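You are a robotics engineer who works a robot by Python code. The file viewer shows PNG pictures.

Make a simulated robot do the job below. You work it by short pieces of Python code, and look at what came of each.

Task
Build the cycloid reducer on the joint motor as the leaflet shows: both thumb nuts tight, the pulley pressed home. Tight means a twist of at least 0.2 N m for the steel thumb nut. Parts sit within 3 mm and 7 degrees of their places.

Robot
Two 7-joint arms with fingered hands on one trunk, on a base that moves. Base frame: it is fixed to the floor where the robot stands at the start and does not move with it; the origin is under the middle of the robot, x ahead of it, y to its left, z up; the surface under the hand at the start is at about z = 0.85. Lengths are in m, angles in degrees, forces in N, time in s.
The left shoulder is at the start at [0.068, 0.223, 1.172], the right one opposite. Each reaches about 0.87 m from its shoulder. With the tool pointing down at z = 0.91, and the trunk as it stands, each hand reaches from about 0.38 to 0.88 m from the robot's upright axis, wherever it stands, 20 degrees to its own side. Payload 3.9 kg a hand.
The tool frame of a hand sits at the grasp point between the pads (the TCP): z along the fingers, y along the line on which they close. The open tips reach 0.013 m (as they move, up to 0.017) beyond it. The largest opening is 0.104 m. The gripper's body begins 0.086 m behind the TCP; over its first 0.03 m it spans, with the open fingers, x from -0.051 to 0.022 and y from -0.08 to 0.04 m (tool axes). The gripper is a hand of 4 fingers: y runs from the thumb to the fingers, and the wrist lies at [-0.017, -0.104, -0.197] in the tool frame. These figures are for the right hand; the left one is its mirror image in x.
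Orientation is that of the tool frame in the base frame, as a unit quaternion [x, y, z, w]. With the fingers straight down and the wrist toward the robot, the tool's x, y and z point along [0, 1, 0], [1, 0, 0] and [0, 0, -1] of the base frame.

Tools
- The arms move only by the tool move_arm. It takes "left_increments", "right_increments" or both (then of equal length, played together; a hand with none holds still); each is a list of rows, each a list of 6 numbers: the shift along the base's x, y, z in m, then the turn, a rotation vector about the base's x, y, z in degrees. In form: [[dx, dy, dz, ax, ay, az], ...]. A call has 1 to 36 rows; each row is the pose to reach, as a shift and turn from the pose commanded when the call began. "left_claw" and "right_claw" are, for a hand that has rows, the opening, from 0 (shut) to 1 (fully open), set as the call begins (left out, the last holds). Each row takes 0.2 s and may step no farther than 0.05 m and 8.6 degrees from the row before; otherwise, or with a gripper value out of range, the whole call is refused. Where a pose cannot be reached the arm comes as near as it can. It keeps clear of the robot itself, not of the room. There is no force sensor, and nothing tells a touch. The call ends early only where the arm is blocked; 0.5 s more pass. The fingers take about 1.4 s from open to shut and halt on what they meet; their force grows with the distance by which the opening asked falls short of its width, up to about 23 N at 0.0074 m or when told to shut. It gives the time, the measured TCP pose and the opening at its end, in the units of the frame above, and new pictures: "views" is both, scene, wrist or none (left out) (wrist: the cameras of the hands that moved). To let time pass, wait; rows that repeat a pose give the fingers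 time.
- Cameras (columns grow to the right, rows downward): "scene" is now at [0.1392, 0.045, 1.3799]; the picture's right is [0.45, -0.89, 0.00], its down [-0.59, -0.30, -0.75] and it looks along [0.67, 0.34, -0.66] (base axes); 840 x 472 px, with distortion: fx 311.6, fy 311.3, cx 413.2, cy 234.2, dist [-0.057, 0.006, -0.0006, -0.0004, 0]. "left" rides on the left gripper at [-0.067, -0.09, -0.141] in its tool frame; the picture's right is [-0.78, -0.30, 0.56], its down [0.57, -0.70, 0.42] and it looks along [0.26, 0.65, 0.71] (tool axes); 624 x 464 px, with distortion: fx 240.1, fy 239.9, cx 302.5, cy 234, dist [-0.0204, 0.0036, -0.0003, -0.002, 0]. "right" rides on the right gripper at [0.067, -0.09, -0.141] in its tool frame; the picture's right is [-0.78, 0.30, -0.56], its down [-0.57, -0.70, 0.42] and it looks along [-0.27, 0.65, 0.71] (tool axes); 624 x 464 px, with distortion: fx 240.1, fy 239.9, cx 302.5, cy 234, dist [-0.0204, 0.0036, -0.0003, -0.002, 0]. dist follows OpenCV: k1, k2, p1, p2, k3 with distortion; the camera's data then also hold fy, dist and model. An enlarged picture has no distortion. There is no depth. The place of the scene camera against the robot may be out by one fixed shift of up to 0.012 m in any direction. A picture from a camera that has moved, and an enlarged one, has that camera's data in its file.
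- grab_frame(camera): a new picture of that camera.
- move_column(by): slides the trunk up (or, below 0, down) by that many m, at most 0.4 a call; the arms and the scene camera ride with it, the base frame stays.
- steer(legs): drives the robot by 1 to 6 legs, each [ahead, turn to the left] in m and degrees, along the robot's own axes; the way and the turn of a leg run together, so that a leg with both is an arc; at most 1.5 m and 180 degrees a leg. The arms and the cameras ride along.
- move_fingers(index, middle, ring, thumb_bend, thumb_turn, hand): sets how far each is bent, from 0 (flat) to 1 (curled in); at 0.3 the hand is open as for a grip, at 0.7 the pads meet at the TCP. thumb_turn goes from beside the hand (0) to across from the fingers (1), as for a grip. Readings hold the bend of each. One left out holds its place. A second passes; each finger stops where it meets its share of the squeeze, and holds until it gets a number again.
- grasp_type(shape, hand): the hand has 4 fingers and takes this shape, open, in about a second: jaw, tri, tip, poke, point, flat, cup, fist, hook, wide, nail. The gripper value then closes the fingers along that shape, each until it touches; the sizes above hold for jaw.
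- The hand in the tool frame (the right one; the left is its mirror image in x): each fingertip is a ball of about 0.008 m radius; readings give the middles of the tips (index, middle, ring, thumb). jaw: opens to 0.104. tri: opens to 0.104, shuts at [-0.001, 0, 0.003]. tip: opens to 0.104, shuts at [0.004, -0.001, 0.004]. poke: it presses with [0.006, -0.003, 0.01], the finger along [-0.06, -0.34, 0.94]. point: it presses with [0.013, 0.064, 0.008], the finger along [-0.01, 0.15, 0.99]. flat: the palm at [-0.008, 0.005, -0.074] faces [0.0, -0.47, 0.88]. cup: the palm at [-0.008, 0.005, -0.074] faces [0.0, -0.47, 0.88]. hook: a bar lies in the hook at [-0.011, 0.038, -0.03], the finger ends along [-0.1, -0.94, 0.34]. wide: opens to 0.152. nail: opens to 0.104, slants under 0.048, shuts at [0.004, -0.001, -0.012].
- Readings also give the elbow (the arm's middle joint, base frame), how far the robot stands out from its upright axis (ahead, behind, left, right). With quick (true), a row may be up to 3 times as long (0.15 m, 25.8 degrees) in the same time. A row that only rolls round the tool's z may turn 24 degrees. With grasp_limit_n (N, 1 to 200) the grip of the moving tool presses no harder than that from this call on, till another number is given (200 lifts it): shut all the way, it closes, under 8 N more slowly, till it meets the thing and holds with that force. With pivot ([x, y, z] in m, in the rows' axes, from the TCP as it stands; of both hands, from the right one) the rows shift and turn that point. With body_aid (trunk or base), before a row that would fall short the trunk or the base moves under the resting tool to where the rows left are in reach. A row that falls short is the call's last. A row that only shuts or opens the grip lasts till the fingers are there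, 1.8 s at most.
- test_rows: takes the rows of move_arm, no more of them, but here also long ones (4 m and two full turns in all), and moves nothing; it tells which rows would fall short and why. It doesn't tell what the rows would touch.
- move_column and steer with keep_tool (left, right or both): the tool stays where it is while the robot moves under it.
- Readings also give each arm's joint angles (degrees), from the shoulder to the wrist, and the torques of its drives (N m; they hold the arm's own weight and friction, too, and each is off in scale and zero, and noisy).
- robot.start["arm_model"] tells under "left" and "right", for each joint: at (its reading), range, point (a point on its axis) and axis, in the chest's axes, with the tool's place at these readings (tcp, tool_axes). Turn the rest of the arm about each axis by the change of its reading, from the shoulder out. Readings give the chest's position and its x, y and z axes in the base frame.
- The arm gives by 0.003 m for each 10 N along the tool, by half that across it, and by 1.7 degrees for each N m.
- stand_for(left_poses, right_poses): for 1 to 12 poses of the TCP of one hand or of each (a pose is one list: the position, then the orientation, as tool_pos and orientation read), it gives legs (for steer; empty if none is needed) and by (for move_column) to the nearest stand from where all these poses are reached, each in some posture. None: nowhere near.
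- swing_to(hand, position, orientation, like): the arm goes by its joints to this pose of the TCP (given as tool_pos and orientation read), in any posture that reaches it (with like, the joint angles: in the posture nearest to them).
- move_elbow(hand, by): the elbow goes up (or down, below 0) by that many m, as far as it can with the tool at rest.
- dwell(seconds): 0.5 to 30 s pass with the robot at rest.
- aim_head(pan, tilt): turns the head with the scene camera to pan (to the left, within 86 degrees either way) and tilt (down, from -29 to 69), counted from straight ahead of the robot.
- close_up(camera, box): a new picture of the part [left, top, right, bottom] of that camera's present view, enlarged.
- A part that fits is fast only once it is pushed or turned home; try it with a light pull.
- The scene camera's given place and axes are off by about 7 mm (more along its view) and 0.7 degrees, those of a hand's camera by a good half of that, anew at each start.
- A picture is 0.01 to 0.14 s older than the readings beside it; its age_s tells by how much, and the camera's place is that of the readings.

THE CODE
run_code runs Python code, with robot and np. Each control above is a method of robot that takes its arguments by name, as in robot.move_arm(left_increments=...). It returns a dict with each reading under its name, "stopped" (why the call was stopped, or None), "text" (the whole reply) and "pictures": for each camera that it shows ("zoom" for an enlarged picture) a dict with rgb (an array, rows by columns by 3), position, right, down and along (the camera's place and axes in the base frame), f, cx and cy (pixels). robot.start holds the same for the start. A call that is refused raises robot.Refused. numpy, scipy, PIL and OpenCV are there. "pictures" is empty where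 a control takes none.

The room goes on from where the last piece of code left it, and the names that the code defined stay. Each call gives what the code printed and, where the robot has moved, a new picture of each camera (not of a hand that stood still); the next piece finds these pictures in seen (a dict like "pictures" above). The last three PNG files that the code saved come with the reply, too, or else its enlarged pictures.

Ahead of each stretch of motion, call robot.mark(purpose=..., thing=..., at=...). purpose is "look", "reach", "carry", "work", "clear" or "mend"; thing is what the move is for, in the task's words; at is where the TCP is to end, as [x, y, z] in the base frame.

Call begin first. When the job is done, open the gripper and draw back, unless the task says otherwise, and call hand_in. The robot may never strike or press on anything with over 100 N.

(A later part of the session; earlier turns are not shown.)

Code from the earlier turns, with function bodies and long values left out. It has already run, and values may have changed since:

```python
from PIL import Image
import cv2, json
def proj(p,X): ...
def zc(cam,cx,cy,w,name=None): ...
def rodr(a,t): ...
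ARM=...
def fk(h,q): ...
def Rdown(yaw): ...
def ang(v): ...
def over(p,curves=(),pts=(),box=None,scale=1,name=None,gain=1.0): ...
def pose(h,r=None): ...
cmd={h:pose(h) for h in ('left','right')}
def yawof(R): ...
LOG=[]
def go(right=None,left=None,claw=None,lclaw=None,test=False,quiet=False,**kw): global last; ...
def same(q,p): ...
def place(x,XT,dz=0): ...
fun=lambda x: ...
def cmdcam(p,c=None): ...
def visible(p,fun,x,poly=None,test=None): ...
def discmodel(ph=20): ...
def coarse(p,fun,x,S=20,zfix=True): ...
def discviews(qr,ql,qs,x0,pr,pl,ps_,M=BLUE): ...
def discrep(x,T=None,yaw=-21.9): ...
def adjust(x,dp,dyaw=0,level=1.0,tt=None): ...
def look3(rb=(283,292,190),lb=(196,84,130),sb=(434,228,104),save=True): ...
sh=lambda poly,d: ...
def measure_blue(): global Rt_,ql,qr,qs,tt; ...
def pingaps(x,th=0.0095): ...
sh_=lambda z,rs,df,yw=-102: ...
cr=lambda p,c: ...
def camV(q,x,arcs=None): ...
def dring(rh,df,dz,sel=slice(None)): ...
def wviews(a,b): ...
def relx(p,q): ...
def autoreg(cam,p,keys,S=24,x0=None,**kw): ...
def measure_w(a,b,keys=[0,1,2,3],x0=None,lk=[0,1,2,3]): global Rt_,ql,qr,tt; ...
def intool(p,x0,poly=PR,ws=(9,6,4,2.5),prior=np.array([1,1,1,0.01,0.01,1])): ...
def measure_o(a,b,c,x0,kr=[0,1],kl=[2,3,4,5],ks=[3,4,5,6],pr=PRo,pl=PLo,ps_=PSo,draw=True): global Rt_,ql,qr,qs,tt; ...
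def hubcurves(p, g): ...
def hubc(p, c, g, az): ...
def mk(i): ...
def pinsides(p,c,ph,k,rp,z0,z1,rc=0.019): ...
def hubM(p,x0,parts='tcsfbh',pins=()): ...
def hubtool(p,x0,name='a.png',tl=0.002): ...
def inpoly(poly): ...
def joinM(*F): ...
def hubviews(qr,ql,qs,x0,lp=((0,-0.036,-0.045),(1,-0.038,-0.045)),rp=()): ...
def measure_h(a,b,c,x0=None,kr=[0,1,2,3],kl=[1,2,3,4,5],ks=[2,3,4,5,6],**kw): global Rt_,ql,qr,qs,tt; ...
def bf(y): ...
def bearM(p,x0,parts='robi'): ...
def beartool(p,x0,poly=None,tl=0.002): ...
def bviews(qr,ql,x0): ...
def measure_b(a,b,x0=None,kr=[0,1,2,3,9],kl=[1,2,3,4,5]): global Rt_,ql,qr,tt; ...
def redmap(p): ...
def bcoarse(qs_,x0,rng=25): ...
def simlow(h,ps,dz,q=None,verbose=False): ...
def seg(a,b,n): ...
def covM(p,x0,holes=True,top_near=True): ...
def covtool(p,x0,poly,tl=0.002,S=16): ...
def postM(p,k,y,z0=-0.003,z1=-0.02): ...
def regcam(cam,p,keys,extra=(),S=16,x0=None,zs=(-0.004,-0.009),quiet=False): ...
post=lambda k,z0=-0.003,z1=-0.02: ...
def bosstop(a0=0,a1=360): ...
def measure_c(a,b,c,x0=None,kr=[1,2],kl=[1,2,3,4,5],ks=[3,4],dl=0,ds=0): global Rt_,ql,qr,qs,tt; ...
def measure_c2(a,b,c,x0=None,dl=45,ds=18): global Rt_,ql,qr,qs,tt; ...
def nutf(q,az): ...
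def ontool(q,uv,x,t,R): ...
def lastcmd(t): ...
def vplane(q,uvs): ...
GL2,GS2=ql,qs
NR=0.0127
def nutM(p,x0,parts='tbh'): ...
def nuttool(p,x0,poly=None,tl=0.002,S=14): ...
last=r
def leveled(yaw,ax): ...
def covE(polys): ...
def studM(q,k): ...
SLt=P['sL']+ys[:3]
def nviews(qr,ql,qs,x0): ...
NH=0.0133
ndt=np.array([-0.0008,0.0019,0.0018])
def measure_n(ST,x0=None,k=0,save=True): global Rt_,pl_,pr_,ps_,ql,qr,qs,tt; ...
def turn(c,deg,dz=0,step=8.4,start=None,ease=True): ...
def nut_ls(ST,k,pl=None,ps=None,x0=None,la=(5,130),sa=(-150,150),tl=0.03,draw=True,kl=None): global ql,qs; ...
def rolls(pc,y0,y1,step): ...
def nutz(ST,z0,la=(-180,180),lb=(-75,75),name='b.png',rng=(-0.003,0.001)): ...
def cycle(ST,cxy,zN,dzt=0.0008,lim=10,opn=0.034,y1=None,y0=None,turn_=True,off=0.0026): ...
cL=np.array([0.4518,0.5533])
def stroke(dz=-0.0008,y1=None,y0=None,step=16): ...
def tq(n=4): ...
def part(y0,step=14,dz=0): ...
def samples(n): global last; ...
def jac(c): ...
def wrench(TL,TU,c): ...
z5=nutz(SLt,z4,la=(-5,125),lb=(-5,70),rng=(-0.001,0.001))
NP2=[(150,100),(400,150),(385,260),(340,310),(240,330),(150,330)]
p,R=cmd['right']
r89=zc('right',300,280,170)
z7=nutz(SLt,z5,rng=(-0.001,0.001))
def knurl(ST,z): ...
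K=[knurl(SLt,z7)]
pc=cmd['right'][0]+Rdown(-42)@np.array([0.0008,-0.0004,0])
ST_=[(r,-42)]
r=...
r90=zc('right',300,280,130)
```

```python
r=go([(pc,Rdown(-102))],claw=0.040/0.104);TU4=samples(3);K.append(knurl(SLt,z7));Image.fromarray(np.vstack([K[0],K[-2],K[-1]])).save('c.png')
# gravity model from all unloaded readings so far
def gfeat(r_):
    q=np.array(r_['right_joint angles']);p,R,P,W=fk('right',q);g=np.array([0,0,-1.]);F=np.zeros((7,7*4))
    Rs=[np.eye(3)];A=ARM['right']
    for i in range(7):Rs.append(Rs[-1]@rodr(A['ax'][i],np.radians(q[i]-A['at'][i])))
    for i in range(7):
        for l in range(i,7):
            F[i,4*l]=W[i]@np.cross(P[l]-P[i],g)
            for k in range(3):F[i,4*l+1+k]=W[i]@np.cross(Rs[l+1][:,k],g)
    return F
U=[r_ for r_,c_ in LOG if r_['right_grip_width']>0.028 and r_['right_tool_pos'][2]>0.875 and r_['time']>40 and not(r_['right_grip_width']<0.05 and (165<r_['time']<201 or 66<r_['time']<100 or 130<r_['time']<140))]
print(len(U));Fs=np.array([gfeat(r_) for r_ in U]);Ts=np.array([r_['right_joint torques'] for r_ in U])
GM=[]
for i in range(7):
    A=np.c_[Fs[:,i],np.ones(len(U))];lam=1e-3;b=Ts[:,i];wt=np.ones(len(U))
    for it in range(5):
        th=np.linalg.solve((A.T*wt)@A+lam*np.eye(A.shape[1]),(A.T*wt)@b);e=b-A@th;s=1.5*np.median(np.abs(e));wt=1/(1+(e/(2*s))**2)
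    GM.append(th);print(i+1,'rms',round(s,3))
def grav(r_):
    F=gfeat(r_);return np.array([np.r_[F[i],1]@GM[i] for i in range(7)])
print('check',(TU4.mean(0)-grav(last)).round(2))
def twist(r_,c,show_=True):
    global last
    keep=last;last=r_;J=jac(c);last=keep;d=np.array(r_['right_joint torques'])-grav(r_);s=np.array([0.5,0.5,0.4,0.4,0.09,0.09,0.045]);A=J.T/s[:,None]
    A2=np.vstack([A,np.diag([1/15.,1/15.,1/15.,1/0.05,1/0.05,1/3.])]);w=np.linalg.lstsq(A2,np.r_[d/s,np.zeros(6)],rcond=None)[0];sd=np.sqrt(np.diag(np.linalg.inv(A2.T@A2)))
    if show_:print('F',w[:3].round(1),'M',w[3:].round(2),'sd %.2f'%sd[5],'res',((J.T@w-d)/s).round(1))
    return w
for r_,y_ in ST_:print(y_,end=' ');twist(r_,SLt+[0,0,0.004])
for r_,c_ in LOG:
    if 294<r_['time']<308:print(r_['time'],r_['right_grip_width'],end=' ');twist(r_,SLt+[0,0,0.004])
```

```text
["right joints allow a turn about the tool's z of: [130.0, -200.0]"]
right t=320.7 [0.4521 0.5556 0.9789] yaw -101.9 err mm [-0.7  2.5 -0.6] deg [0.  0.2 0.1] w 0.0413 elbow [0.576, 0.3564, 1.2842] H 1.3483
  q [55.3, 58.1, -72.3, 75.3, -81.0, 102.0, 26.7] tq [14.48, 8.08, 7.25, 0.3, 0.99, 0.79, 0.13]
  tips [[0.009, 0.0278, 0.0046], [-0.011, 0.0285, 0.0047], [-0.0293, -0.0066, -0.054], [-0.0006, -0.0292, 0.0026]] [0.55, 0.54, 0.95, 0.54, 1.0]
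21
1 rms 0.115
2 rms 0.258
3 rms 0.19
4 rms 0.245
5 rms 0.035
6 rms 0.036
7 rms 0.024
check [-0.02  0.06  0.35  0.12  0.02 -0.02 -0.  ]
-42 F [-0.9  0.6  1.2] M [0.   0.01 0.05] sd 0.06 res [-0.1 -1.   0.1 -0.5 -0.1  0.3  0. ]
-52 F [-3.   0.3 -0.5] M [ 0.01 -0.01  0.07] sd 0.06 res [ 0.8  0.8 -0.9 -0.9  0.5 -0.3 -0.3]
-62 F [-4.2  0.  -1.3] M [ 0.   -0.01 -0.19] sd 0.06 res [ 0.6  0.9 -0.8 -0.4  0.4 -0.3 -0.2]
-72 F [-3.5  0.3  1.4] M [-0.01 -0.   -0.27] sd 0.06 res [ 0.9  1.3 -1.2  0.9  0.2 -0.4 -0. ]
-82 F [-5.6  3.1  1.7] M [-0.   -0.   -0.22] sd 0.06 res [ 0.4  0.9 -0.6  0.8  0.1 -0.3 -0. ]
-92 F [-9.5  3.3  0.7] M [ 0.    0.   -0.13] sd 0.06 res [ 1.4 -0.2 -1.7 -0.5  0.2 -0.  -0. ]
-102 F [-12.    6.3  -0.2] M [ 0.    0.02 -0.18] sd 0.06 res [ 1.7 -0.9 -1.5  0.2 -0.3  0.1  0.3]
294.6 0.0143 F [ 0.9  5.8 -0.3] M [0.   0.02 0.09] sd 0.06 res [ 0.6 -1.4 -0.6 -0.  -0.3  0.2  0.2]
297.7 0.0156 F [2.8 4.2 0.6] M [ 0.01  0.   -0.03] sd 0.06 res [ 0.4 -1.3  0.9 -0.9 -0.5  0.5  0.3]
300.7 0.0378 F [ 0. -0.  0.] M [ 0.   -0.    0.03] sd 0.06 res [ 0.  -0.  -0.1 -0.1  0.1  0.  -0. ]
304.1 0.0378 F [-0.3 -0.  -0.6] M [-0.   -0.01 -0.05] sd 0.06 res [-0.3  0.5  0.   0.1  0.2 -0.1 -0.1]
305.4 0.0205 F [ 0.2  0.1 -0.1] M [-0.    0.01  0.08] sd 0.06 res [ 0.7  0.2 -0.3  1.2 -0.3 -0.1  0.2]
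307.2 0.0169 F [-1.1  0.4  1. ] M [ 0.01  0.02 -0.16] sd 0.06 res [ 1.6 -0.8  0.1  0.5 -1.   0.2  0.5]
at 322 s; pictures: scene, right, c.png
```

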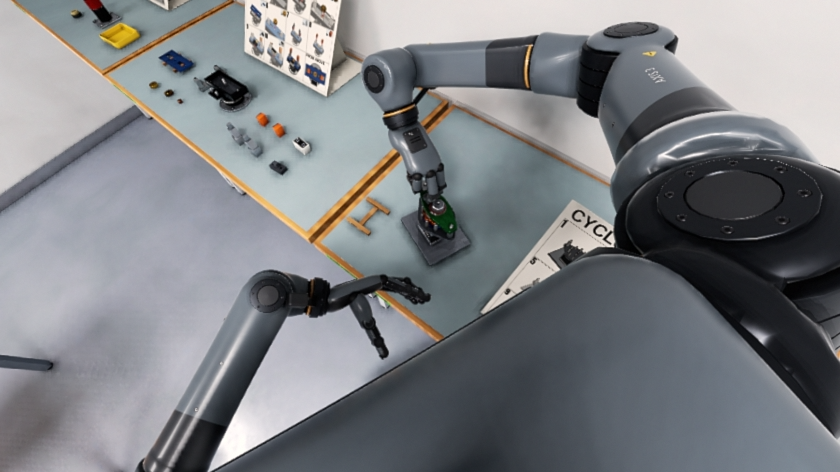

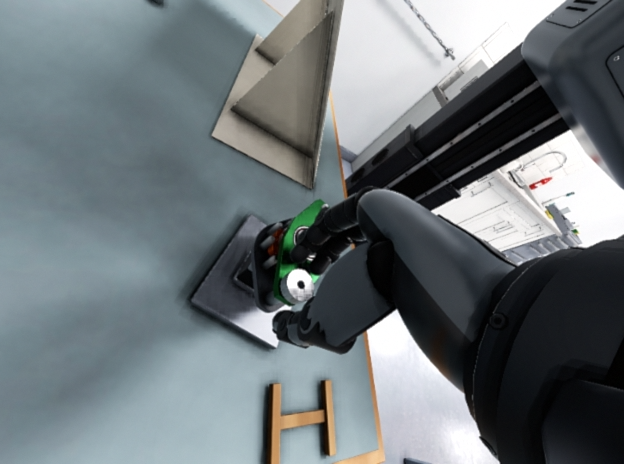

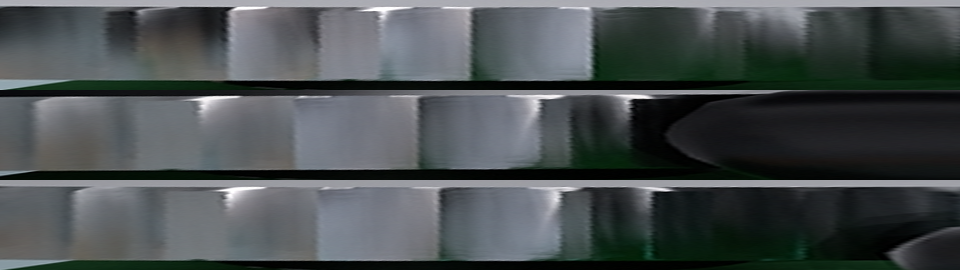

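```python
def shiftK(a,b,lo=250,hi=640):
    f=lambda k:np.diff(cv2.GaussianBlur(k[25:65].astype(float).mean((0,2))[None],(0,0),2)[0])
    A,B=f(a),f(b);A=np.sign(A)*np.abs(A)**0.7;B=np.sign(B)*np.abs(B)**0.7
    sc=[(np.dot(A[lo:hi],B[lo-s:hi-s])/np.linalg.norm(B[lo-s:hi-s])/np.linalg.norm(A[lo:hi]),s/8) for s in range(-30,lo)];return max(sc)
def firm(ST,pc,ys,plan,zq):
    """plan: list of calls, each a list of (turn, side lead, pull)"""
    KK=[knurl(ST,zq)];out=[]
    robot.mark(purpose='work',thing=cycle.thing,at=pc.tolist())
    r=go([(pc,Rdown(ys))],claw=0.0,grasp_limit_n=200,quiet=True);twist(r,ST+[0,0,0.004])
    for call in plan:
        ps=[(pc+Rdown(ys-a)@np.array([-s/1000,-b/1000,0]),Rdown(ys-a)) for a,s,b in call]
        r=go(ps,quiet=True);KK.append(knurl(ST,zq));cycle.y=ys-call[-1][0];print(call[-1],'nut turned %.2f %.1f'%shiftK(KK[-2],KK[-1]),np.array(r['right_fingertips'])[[0,1,3],:2].ravel()*1000,r['right_grip_width'],end=' ');out.append(twist(r,ST+[0,0,0.004]))
    Image.fromarray(np.vstack(KK)).save('c.png');return KK
p,R=cmd['right'];robot.mark(purpose='work',thing='first thumb nut',at=p.tolist())
r=go(rolls(p,-102,-42,17));cycle.y=-42;z8=nutz(SLt,z5,rng=(-0.001,0.001))
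r89=zc('right',300,280,170);xn=nuttool(r89,np.r_[p+[0,0,-0.001],0,0,0],NP2,S=12);pcL=p.copy()
KK=firm(SLt,p,-42,[[(8,1.5,0.7),(16,3,1.4),(24,4.5,2)],[(32,5.5,2.5)],[(40,6,3)]],z8)
r90=zc('right',300,280,130);over(r90,name='a.png',gain=1.6)
```

```text
["right joints allow a turn about the tool's z of: [190.0, -140.0]"]
right t=323.1 [0.4511 0.5551 0.9777] yaw -41.7 err mm [-1.7  2.  -1.8] deg [-0.   0.4  0.3] w 0.0404 elbow [0.5702, 0.3793, 1.3153] H 1.3483
  q [64.5, 58.2, -82.8, 91.6, -105.4, 103.9, -12.1] tq [13.83, 5.58, 7.26, -0.17, 0.59, 0.82, 0.05]
  tips [[0.009, 0.0278, 0.0046], [-0.011, 0.0285, 0.0047], [-0.0293, -0.0066, -0.054], [-0.0006, -0.0292, 0.0026]] [0.55, 0.54, 0.95, 0.54, 1.0]
fit [(74, 0.59)] sd [0.03 0.06 0.03 2.03 2.26 1.43]
nut top over stud 8.48  gap 0.44
fit [(89, 0.44)] sd [0.12 0.42 0.61 7.9  2.9  1.43]
in tool [-1.04 -0.12  0.11] tilt [ 0.77 -0.02]
["right joints allow a turn about the tool's z of: [190.0, -140.0]"]
F [ 0.1 -0.5  1.3] M [-0.   -0.    0.07] sd 0.06 res [-0.   0.7 -0.   0.8 -0.  -0.2  0.1]
["right joints allow a turn about the tool's z of: [170.0, -180.0]"]
(24, 4.5, 2) nut turned 0.96 0.9 [  8.4  13.6 -11.   17.   -2.7 -16.5] 0.017 F [-11.6  -1.   -1. ] M [-0.01  0.02 -0.13] sd 0.06 res [ 1.1 -0.9 -1.   1.3 -0.5  0.1  0.4]
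["right joints allow a turn about the tool's z of: [160.0, -190.0]"]
(32, 5.5, 2.5) nut turned 0.99 0.0 [  8.4  15.9 -11.3  16.2  -0.6 -17.2] 0.0167 F [-8.7  1.9  0.9] M [ 0.    0.   -0.12] sd 0.06 res [-0.1 -0.   0.1 -0.  -0.   0.   0. ]
["right joints allow a turn about the tool's z of: [150.0, -190.0]"]
(40, 6, 3) nut turned 0.60 0.2 [  8.4  16.5 -11.   12.7  -0.6 -17.2] 0.0164 F [-2.4  3.4  1. ] M [ 0.   -0.02 -0.08] sd 0.06 res [ 1.3  1.4 -2.  -0.5  0.7 -0.4 -0.3]
at 327 s; pictures: scene, right, b.png, c.png, a.png
```

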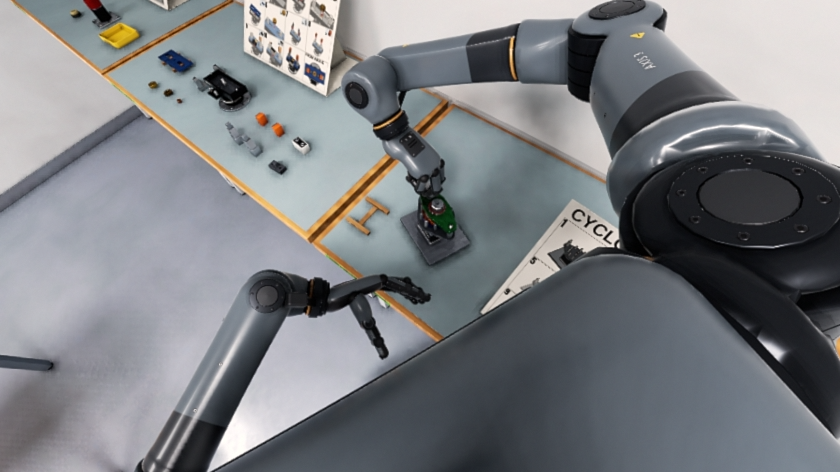

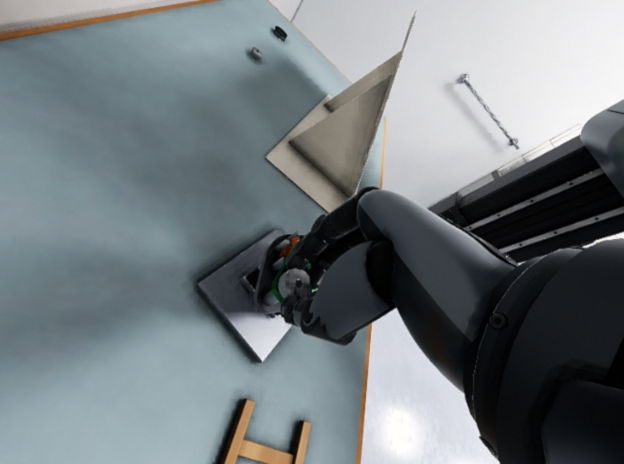

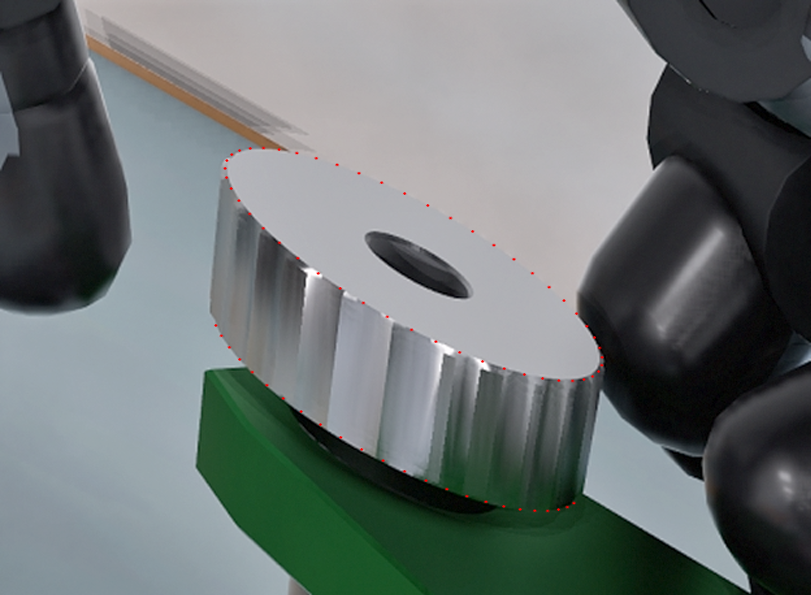

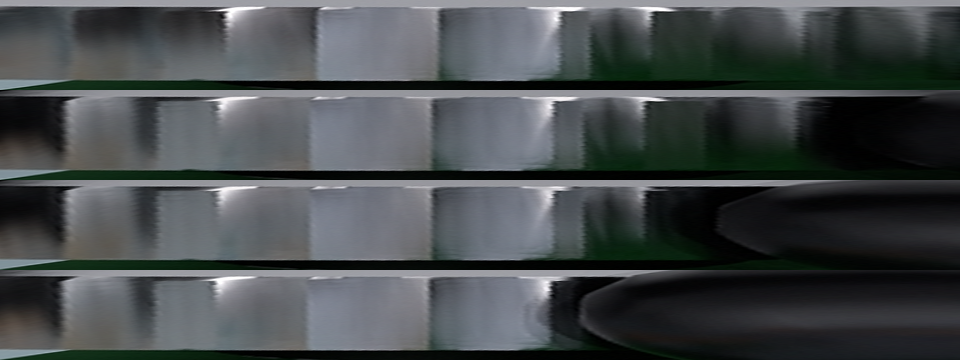

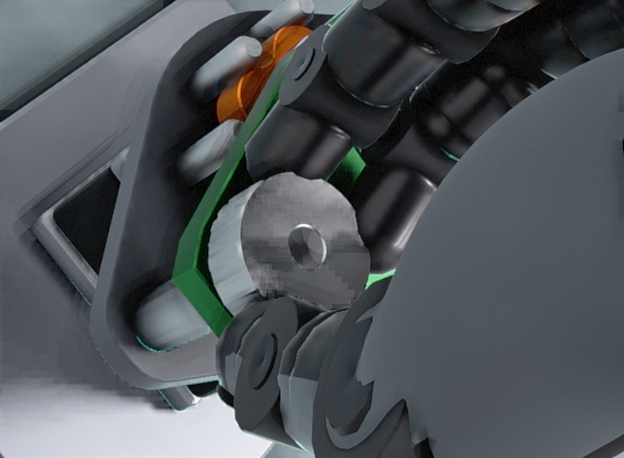

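```python
for r_,c_ in LOG:
    if r_['time']>222:
        w=twist(r_,SLt+[0,0,0.004],False);t,R=pose('right',r_);ft=np.array(r_['right_fingertips'])[[0,1,3]]*1000
        print('%.1f'%r_['time'],'yaw %4.0f'%yawof(R),'w %.4f'%r_['right_grip_width'],'err',(R.T@(t-c_['right'][0])*1000).round(1),'Ft',(R.T@w[:3]).round(1),'Mz %.2f'%w[5],'dq7 %.2f'%(r_['right_joint torques'][6]-grav(r_)[6]),ft.ravel().round(1).tolist(),r_['right_bend'])
print(last['text'])
```

```text
-12 w 0.0171 err [-0.1 -1.9 -0.2] Ft [ 1.  -2.5  2.2] Mz -0.02 dq7 0.00 [8.2, 16.7, 4.0, -11.1, 16.8, 4.2, -0.1, -18.0, 3.4] [0.63, 0.63, 1.0, 0.64, 1.0]
229.3 yaw  153 w 0.0181 err [-0.1  3.1  1.2] Ft [-2.2  0.2  2.3] Mz -0.03 dq7 -0.08 [8.2, 16.7, 4.0, -11.5, 16.8, 3.3, -0.1, -18.0, 3.4] [0.63, 0.64, 1.0, 0.63, 1.0]
229.8 yaw  153 w 0.0180 err [-0.2  2.3  4. ] Ft [-2.8 -1.3 -1.8] Mz -0.01 dq7 -0.07 [8.2, 16.7, 4.0, -11.5, 16.8, 3.3, -0.1, -18.0, 3.4] [0.63, 0.63, 1.0, 0.63, 1.0]
234.4 yaw   88 w 0.0380 err [2.4 1.1 2. ] Ft [0.5 0.7 1.3] Mz 0.00 dq7 0.01 [8.7, 26.4, 4.4, -11.0, 27.2, 3.8, -0.2, -28.0, 2.6] [0.56, 0.55, 0.95, 0.56, 1.0]
236.1 yaw   88 w 0.0208 err [2.1 1.  2.4] Ft [0.2 0.9 0.3] Mz -0.02 dq7 0.05 [8.3, 16.4, 3.8, -11.2, 14.8, 2.5, -0.7, -19.8, 3.3] [0.64, 0.65, 0.97, 0.61, 1.0]
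241.0 yaw  153 w 0.0166 err [0.2 2.7 1.6] Ft [-1.9 -0.1 -0.9] Mz 0.08 dq7 -0.13 [8.3, 16.4, 3.8, -11.8, 13.5, 4.4, -0.7, -19.8, 3.3] [0.64, 0.65, 1.0, 0.62, 1.0]
246.3 yaw   88 w 0.0325 err [2.2 0.9 2.1] Ft [0.  0.6 1.3] Mz -0.01 dq7 0.01 [8.7, 25.0, 4.4, -10.9, 24.9, 3.9, -0.9, -25.9, 3.2] [0.56, 0.57, 0.95, 0.58, 1.0]
247.4 yaw   88 w 0.0168 err [1.4 0.8 1.8] Ft [-0.7  1.2  1. ] Mz -0.01 dq7 0.01 [8.1, 15.9, 5.8, -10.7, 14.9, 4.0, -1.4, -18.7, 2.8] [0.63, 0.65, 0.96, 0.62, 1.0]
252.0 yaw  153 w 0.0151 err [-0.4  1.3  1.2] Ft [-2.7 -0.4 -3.5] Mz 0.03 dq7 -0.11 [7.9, 15.8, 4.1, -10.7, 14.9, 4.0, -0.1, -19.5, 2.9] [0.63, 0.65, 1.0, 0.63, 1.0]
257.1 yaw   88 w 0.0339 err [1.9 1.9 1. ] Ft [-0.1 -0.4 -0.6] Mz -0.01 dq7 0.01 [9.4, 25.6, 3.2, -11.0, 24.6, 4.3, 0.7, -26.2, 3.2] [0.57, 0.57, 0.95, 0.58, 1.0]
258.4 yaw   88 w 0.0211 err [1.5 1.1 3.7] Ft [0.2 2.2 1.2] Mz -0.01 dq7 0.05 [7.4, 16.0, 2.4, -11.1, 14.1, 2.5, -0.3, -20.3, 2.0] [0.64, 0.65, 0.96, 0.61, 1.0]
263.0 yaw  153 w 0.0173 err [-0.9  3.3  2.2] Ft [ 0.9 -0.5 -0.5] Mz 0.12 dq7 -0.07 [7.9, 16.9, 4.3, -11.2, 12.3, 2.6, -1.3, -19.6, 3.4] [0.64, 0.66, 1.0, 0.62, 1.0]
268.3 yaw   88 w 0.0330 err [3.1 2.1 1.7] Ft [-0.3 -0.  -1. ] Mz -0.00 dq7 0.00 [9.7, 23.2, 4.1, -11.0, 24.9, 2.8, -0.3, -26.0, 3.4] [0.57, 0.57, 0.95, 0.58, 1.0]
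269.6 yaw   88 w 0.0198 err [2.7 2.3 1.8] Ft [0.1 0.3 0.4] Mz -0.02 dq7 0.03 [8.3, 14.1, 3.6, -11.1, 13.8, 3.5, 0.4, -21.5, 1.7] [0.64, 0.66, 0.96, 0.6, 1.0]
274.2 yaw  153 w 0.0187 err [-0.2  2.8  2.4] Ft [-1.7  0.1 -0.3] Mz 0.12 dq7 -0.17 [8.3, 14.1, 3.6, -11.1, 13.8, 3.5, -0.2, -20.4, 1.4] [0.64, 0.66, 1.0, 0.6, 1.0]
279.3 yaw   88 w 0.0347 err [2.1 1.1 2.1] Ft [-0.5 -1.3 -1.6] Mz 0.07 dq7 -0.08 [8.8, 24.9, 4.9, -11.1, 24.3, 4.5, 0.1, -26.3, 2.0] [0.56, 0.57, 0.95, 0.56, 1.0]
280.6 yaw   88 w 0.0191 err [2.  1.4 2. ] Ft [-0.2  0.3  1.9] Mz 0.01 dq7 -0.02 [8.8, 15.9, 3.6, -10.9, 14.0, 4.4, -0.2, -19.7, 1.9] [0.64, 0.65, 0.97, 0.61, 1.0]
285.2 yaw  153 w 0.0175 err [-1.2  2.6  2.7] Ft [-2.5 -0.4  0.1] Mz -0.02 dq7 -0.09 [8.8, 15.9, 3.6, -10.9, 14.0, 4.4, 0.2, -18.3, 4.1] [0.64, 0.65, 1.0, 0.61, 1.0]
290.3 yaw   88 w 0.0333 err [-0.   1.7  2. ] Ft [0.5 1.  1.6] Mz -0.06 dq7 0.06 [9.4, 25.1, 4.2, -11.3, 25.3, 4.7, 0.5, -25.9, 2.6] [0.57, 0.57, 0.95, 0.57, 1.0]
291.4 yaw   88 w 0.0184 err [-0.1  2.2  1.6] Ft [-0.2 -3.6 -2. ] Mz 0.08 dq7 -0.10 [7.9, 16.8, 3.8, -10.8, 11.9, 5.8, 0.1, -22.9, 3.1] [0.63, 0.66, 0.95, 0.6, 1.0]
294.6 yaw  -62 w 0.0143 err [-3.6 -1.4  1.9] Ft [ 3.6 -4.7  0.3] Mz 0.09 dq7 -0.01 [8.0, 16.3, 4.6, -11.1, 12.4, 4.2, -0.3, -18.8, 3.2] [0.63, 0.67, 1.0, 0.62, 1.0]
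297.7 yaw  153 w 0.0156 err [2.  4.  1.8] Ft [-5.  -0.6 -0.6] Mz -0.03 dq7 -0.20 [8.2, 12.9, 3.8, -10.5, 13.9, 5.2, 4.2, -20.4, 2.5] [0.67, 0.65, 1.0, 0.61, 0.99]
300.7 yaw  153 w 0.0378 err [-1.6  3.3  2.8] Ft [ 0. -0. -0.] Mz 0.03 dq7 -0.02 [8.6, 26.3, 3.9, -11.4, 26.3, 4.1, -0.3, -26.8, 2.7] [0.56, 0.56, 0.95, 0.55, 1.0]
304.1 yaw -137 w 0.0378 err [-1.6 -0.7  3.2] Ft [-0.2  0.2  0.6] Mz -0.05 dq7 0.04 [8.6, 26.3, 3.9, -11.4, 26.3, 4.1, -0.3, -26.8, 2.7] [0.57, 0.56, 0.95, 0.55, 1.0]
305.4 yaw -137 w 0.0205 err [-1.6 -0.6  3.2] Ft [ 0.1 -0.2  0.1] Mz 0.08 dq7 -0.08 [7.7, 15.4, 3.7, -11.3, 15.4, 3.0, -0.1, -18.6, 3.1] [0.64, 0.65, 0.96, 0.61, 1.0]
307.2 yaw  179 w 0.0169 err [-3.3  2.4  2.7] Ft [-0.4  1.1 -1. ] Mz -0.16 dq7 0.11 [7.8, 15.3, 2.2, -11.6, 14.3, 2.9, -3.0, -17.5, 2.0] [0.65, 0.66, 1.0, 0.61, 1.0]
309.7 yaw  178 w 0.0389 err [-0.5  2.4  3.3] Ft [-0.   0.4 -0.3] Mz 0.05 dq7 -0.04 [9.1, 26.2, 4.3, -11.3, 27.0, 3.8, -0.5, -28.0, 2.7] [0.56, 0.55, 0.95, 0.54, 1.0]
313.2 yaw  -42 w 0.0388 err [-0.2 -2.5  2.2] Ft [-0.1  0.1  0. ] Mz -0.06 dq7 0.04 [9.1, 26.2, 4.3, -11.3, 27.0, 3.8, -0.5, -28.0, 2.7] [0.56, 0.55, 0.95, 0.54, 1.0]
315.1 yaw  -42 w 0.0164 err [ 0.3 -2.7  2.9] Ft [-0.2 -1.1 -1.2] Mz 0.05 dq7 -0.05 [7.6, 15.4, 4.7, -11.4, 13.8, 3.0, -0.4, -17.9, 2.0] [0.65, 0.65, 0.99, 0.62, 1.0]
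315.7 yaw  -52 w 0.0152 err [ 0.5 -1.7  2.3] Ft [-2.1 -2.1  0.5] Mz 0.07 dq7 -0.14 [8.8, 14.4, 3.8, -10.9, 15.4, 3.9, -2.0, -18.1, 2.5] [0.65, 0.65, 1.0, 0.62, 1.0]
316.3 yaw  -62 w 0.0148 err [-0.1 -2.6  1.7] Ft [-3.7 -2.   1.3] Mz -0.19 dq7 -0.01 [8.0, 12.5, 3.8, -10.9, 15.4, 3.9, -4.9, -17.9, 2.3] [0.66, 0.64, 1.0, 0.62, 1.0]
317.0 yaw  -71 w 0.0148 err [-0.4 -1.7  2.3] Ft [-3.2 -1.4 -1.4] Mz -0.27 dq7 0.09 [7.3, 14.3, 3.6, -10.9, 15.4, 3.9, -3.2, -18.0, 2.7] [0.66, 0.64, 1.0, 0.61, 1.0]
317.7 yaw  -82 w 0.0152 err [ 2.  -1.4  2.7] Ft [-5.  -3.9 -1.7] Mz -0.22 dq7 -0.04 [7.8, 12.8, 4.2, -10.6, 15.6, 4.5, 4.7, -17.0, 2.7] [0.67, 0.64, 1.0, 0.62, 0.98]
318.3 yaw  -92 w 0.0148 err [ 2.6 -0.   2.9] Ft [-9.6 -3.  -0.7] Mz -0.13 dq7 -0.29 [7.5, 10.5, 3.0, -10.6, 15.6, 4.5, 7.4, -14.1, 1.4] [0.7, 0.64, 1.0, 0.63, 0.97]
319.0 yaw -102 w 0.0149 err [ 5.  -0.4  2.5] Ft [-13.   -3.6   0.2] Mz -0.18 dq7 -0.40 [8.1, 9.2, 1.7, -11.9, 17.7, 4.0, 2.3, -14.1, 2.1] [0.7, 0.62, 1.0, 0.63, 1.0]
320.7 yaw -102 w 0.0413 err [-1.2 -2.3  0.6] Ft [ 0.1 -0.3 -0.4] Mz -0.01 dq7 0.01 [9.0, 27.8, 4.6, -11.0, 28.5, 4.7, -0.6, -29.2, 2.6] [0.55, 0.54, 0.95, 0.54, 1.0]
323.1 yaw  -42 w 0.0404 err [ 0.4 -2.6  1.8] Ft [-0.1 -0.4 -0.3] Mz 0.09 dq7 -0.07 [9.0, 27.8, 4.6, -11.0, 28.5, 4.7, -0.6, -29.2, 2.6] [0.55, 0.54, 0.95, 0.54, 1.0]
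324.8 yaw  -42 w 0.0191 err [ 1.  -3.   1.7] Ft [-0.3  0.4 -1.3] Mz 0.07 dq7 -0.05 [8.2, 14.7, 3.8, -11.1, 16.7, 3.3, 0.4, -17.6, 1.6] [0.65, 0.65, 0.98, 0.62, 1.0]
325.9 yaw  -66 w 0.0170 err [ 4.9 -0.9  2.9] Ft [-11.   -3.8   0.9] Mz -0.13 dq7 -0.37 [8.4, 13.6, 3.5, -11.0, 17.0, 4.3, -2.7, -16.5, 1.6] [0.65, 0.63, 1.0, 0.62, 1.0]
326.6 yaw  -74 w 0.0167 err [4.1 0.3 2.9] Ft [-7.8 -4.3 -1. ] Mz -0.12 dq7 -0.24 [8.4, 15.9, 3.8, -11.3, 16.2, 3.9, -0.6, -17.2, 2.2] [0.64, 0.64, 1.0, 0.62, 1.0]
327.3 yaw  -82 w 0.0164 err [1.9 1.2 2.2] Ft [-1.9 -3.7 -1.1] Mz -0.08 dq7 -0.02 [8.4, 16.5, 3.8, -11.0, 12.7, 3.2, -0.6, -17.2, 2.2] [0.62, 0.67, 1.0, 0.62, 1.0]
time: 327.3
left_tool_pos: [0.235, 0.3683, 0.9649]
left_orientation: [0.47, 0.686, -0.396, 0.389]
left_grip_width: 0.1038
left_shape: jaw
left_bend: [0.3, 0.3, 0.3, 0.3, 0.98]
left_fingertips: [[-0.0118, 0.0584, 0.0029], [0.0109, 0.0603, 0.0039], [0.0348, 0.0604, 0.0004], [0.0011, -0.0602, 0.0013]]
left_joint angles: [2.7, 27.3, -45.9, 116.4, 81.8, -70.8, 12.1]
left_joint torques: [7.61, -2.01, 3.32, 7.12, 0.45, 0.25, -0.07]
left_elbow: [-0.2013, 0.3389, 1.0821]
right_tool_pos: [0.4485, 0.5543, 0.9773]
right_orientation: [0.997, 0.073, 0.0, 0.004]
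right_grip_width: 0.0164
right_shape: tri
right_bend: [0.62, 0.67, 1.0, 0.62, 1.0]
right_fingertips: [[0.0084, 0.0165, 0.0038], [-0.011, 0.0127, 0.0032], [-0.0299, -0.0056, -0.0635], [-0.0006, -0.0172, 0.0022]]
right_joint angles: [62.2, 56.5, -80.6, 78.6, -86.0, 103.5, 14.0]
right_joint torques: [15.59, 5.3, 9.15, 0.1, 1.21, 0.2, 0.1]
right_elbow: [0.5671, 0.3804, 1.2996]
right joints allow a turn about the tool's z of: [150.0, -190.0]
trunk travel left (down, up): [-0.799, 0.141]
robot x, y, heading: [0.104, 0.1663, 78.0]
stands out: [0.63, 0.243, 0.409, 0.479]
chest position: [0.1095, 0.1655, 1.3465]
chest axes: [[0.2107, 0.9775, -0.0001], [-0.9775, 0.2107, 0.0016], [0.0016, -0.0003, 1.0]]
head pan, tilt: [-29.9, 62.0]
at 327 s; pictures: none, as the robot has not moved
```

```python
import inspect
print(cmd['right'][0], yawof(cmd['right'][1]))
print({k:v for k,v in last.items() if k not in ('pictures','text')})
```

```text
[0.4465 0.5552 0.9795] -82.0
{'stopped': None, 'time': 327.3, 'left_tool_pos': [0.235, 0.3683, 0.9649], 'left_orientation': [0.47, 0.686, -0.396, 0.389], 'left_grip_width': 0.1038, 'left_shape': 'jaw', 'left_bend': [0.3, 0.3, 0.3, 0.3, 0.98], 'left_fingertips': [[-0.0118, 0.0584, 0.0029], [0.0109, 0.0603, 0.0039], [0.0348, 0.0604, 0.0004], [0.0011, -0.0602, 0.0013]], 'left_joint angles': [2.7, 27.3, -45.9, 116.4, 81.8, -70.8, 12.1], 'left_joint torques': [7.61, -2.01, 3.32, 7.12, 0.45, 0.25, -0.07], 'left_elbow': [-0.2013, 0.3389, 1.0821], 'right_tool_pos': [0.4485, 0.5543, 0.9773], 'right_orientation': [0.997, 0.073, 0.0, 0.004], 'right_grip_width': 0.0164, 'right_shape': 'tri', 'right_bend': [0.62, 0.67, 1.0, 0.62, 1.0], 'right_fingertips': [[0.0084, 0.0165, 0.0038], [-0.011, 0.0127, 0.0032], [-0.0299, -0.0056, -0.0635], [-0.0006, -0.0172, 0.0022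]], 'right_joint angles': [62.2, 56.5, -80.6, 78.6, -86.0, 103.5, 14.0], 'right_joint torques': [15.59, 5.3, 9.15, 0.1, 1.21, 0.2, 0.1], 'right_elbow': [0.5671, 0.3804, 1.2996], "right joints allow a turn about the tool's z of": [150.0, -190.0], 'trunk travel left (down, up)': [-0.799, 0.141], 'robot x, y, heading': [0.104, 0.1663, 78.0], 'stands out': [0.63, 0.243, 0.409, 0.479], 'chest position': [0.1095, 0.1655, 1.3465], 'chest axes': [[0.2107, 0.9775, -0.0001], [-0.9775, 0.2107, 0.0016], [0.0016, -0.0003, 1.0]], 'head pan, tilt': [-29.9, 62.0]}
at 327 s; pictures: none, as the robot has not moved
```

```python
print(pcL,cL,ndt,NH,NR,cycle.thing,cycle.y)
p,R=cmd['right']
robot.mark(purpose='work',thing=cycle.thing,at=pcL.tolist())
ps=[(p,R),(p,R),((p+pcL)/2,R),(pcL,Rdown(-80))]+rolls(pcL,-80,-42,16)
r=go(ps,claw=0.038/0.104);cycle.y=-42
pn=zc('right',300,280,170)
x0=np.r_[cmd['right'][0]+cmd['right'][1]@np.array([-0.001,0,0.0001]),0,0,0]
xn=nuttool(pn,x0,NP2)
zq=nutz(SLt,0.0095)
print(twist(r,SLt+[0,0,0.004]))
```

```text
[0.4528 0.5531 0.9795] [0.4518 0.5533] [-0.0008  0.0019  0.0018] 0.0133 0.0127 first thumb nut -82
["right joints allow a turn about the tool's z of: [190.0, -150.0]"]
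right t=330.3 [0.4506 0.5557 0.9767] yaw -41.8 err mm [-2.2  2.6 -2.8] deg [-0.   0.1  0.2] w 0.0374 elbow [0.5697, 0.3812, 1.3199] H 1.3448
  q [67.6, 58.3, -86.7, 91.6, -103.1, 102.1, -11.5] tq [14.27, 6.96, 6.65, -0.06, 0.51, 0.73, 0.1]
  tips [[0.0086, 0.0269, 0.0043], [-0.0107, 0.0273, 0.0033], [-0.0306, -0.0066, -0.0548], [-0.0005, -0.0272, 0.0027]] [0.55, 0.55, 0.95, 0.56, 1.0]
fit [(80, 0.3)] sd [0.12 0.41 0.58 7.81 2.96 1.43]
in tool [-0.88 -0.05 -0.6 ] tilt [ 0.64 -0.02]
fit [(73, 0.7)] sd [0.03 0.06 0.03 1.87 1.8  1.43]
nut top over stud 8.48  gap 0.44
F [ 0.1  0.4 -0. ] M [0.01 0.   0.05] sd 0.06 res [-0.9 -1.2  1.1 -1.3 -0.1  0.4 -0.1]
[ 0.1027  0.4383 -0.0431  0.0087  0.0022  0.0465]
at 330 s; pictures: scene, right, a.png, b.png
```

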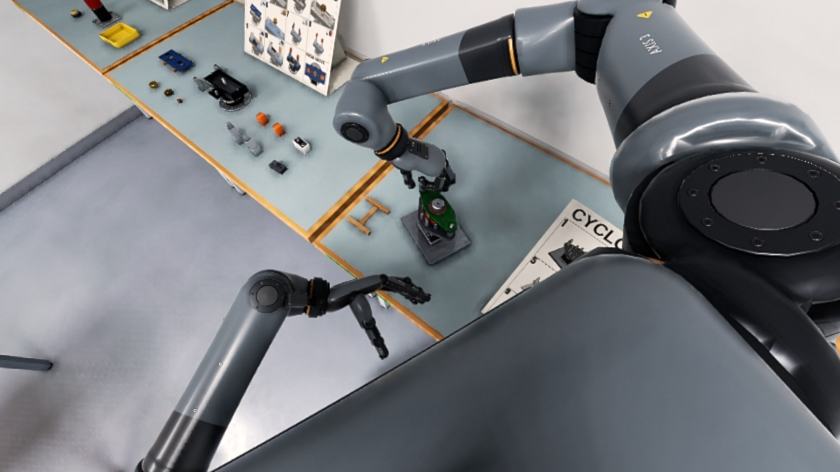

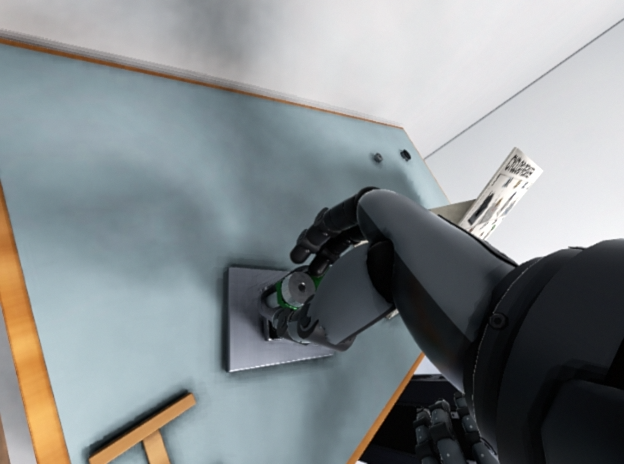

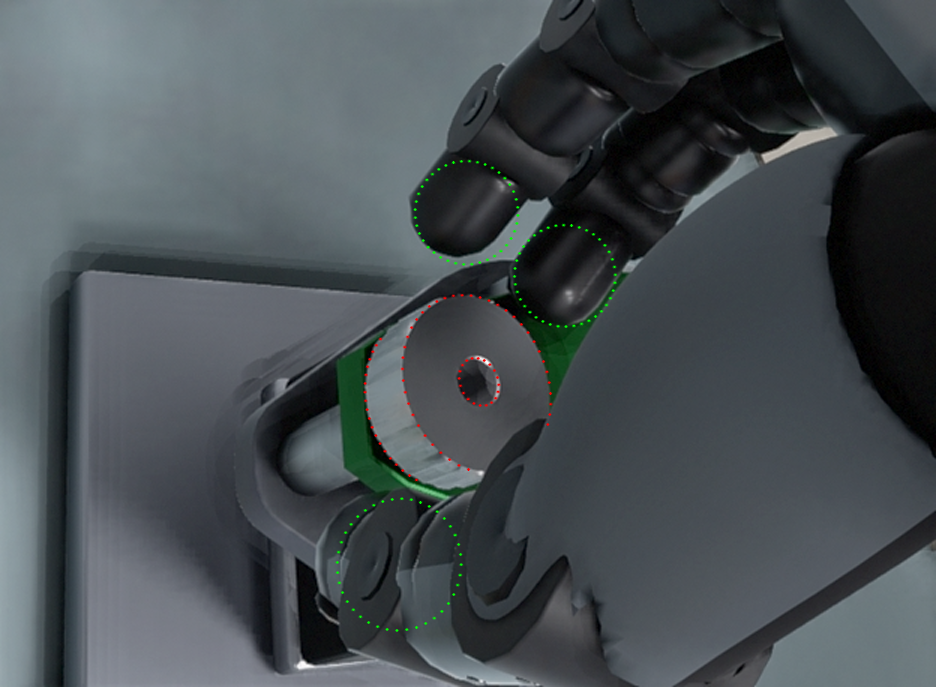

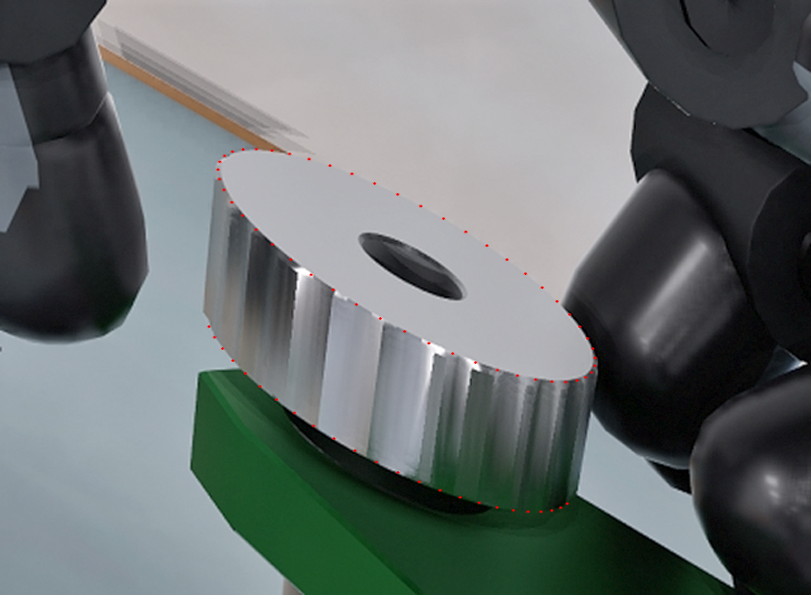

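```python
plan=[[(0,0,0)]*9,[(10,0,0)],[(20,0,0)],[(30,0,0)],[(40,0,0)]]
KK=firm(SLt,pcL,-42,plan,0.0085)
print([r_[0]['right_joint torques'][6] for r_ in LOG[-7:]])
```

```text
["right joints allow a turn about the tool's z of: [190.0, -150.0]"]
F [ 0.  -0.6  1.1] M [ 0.01 -0.   -0.02] sd 0.06 res [-0.6 -0.1  0.7 -0.7  0.1  0.1 -0.1]
["right joints allow a turn about the tool's z of: [190.0, -150.0]"]
(0, 0, 0) nut turned 0.99 -0.1 [  7.8  13.8 -10.2  15.3   0.2 -18. ] 0.0155 F [ 0.7 -1.2  1.2] M [ 0.   -0.01  0.02] sd 0.06 res [-0.3  0.3  0.3 -0.4  0.1 -0.  -0.1]
["right joints allow a turn about the tool's z of: [180.0, -160.0]"]
(10, 0, 0) nut turned 0.97 0.2 [  7.   13.  -11.5  15.9  -1.7 -18.1] 0.0154 F [-1.4 -2.   1.1] M [ 0.   -0.   -0.14] sd 0.06 res [ 0.5  0.3 -0.6 -0.3  0.2 -0.1 -0.1]
["right joints allow a turn about the tool's z of: [170.0, -170.0]"]
(20, 0, 0) nut turned 0.98 0.5 [  8.8  11.5 -10.8  16.7  -0.8 -17.3] 0.0154 F [-5.5 -2.6  2.1] M [-0.   -0.   -0.14] sd 0.06 res [ 0.7  0.3 -0.8  0.1  0.2 -0.2 -0. ]
["right joints allow a turn about the tool's z of: [160.0, -180.0]"]
(30, 0, 0) nut turned 0.99 0.1 [  8.7   7.4 -11.2  16.    2.8 -11.7] 0.0151 F [-5.9 -2.7  1.4] M [-0.01 -0.01 -0.12] sd 0.06 res [ 0.5  1.4 -0.8  0.8  0.3 -0.4 -0.1]
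["right joints allow a turn about the tool's z of: [150.0, -190.0]"]
(40, 0, 0) nut turned 1.00 0.1 [  6.3   5.2 -10.7  13.5   4.9  -9. ] 0.0114 F [-8.9 -0.6  0.8] M [ 0.    0.01 -0.09] sd 0.06 res [ 1.3 -0.4 -1.4 -0.2  0.1 -0.   0.1]
[0.1, 0.14, 0.12, 0.17, 0.02, -0.01, -0.15]
at 337 s; pictures: scene, right, c.png
```

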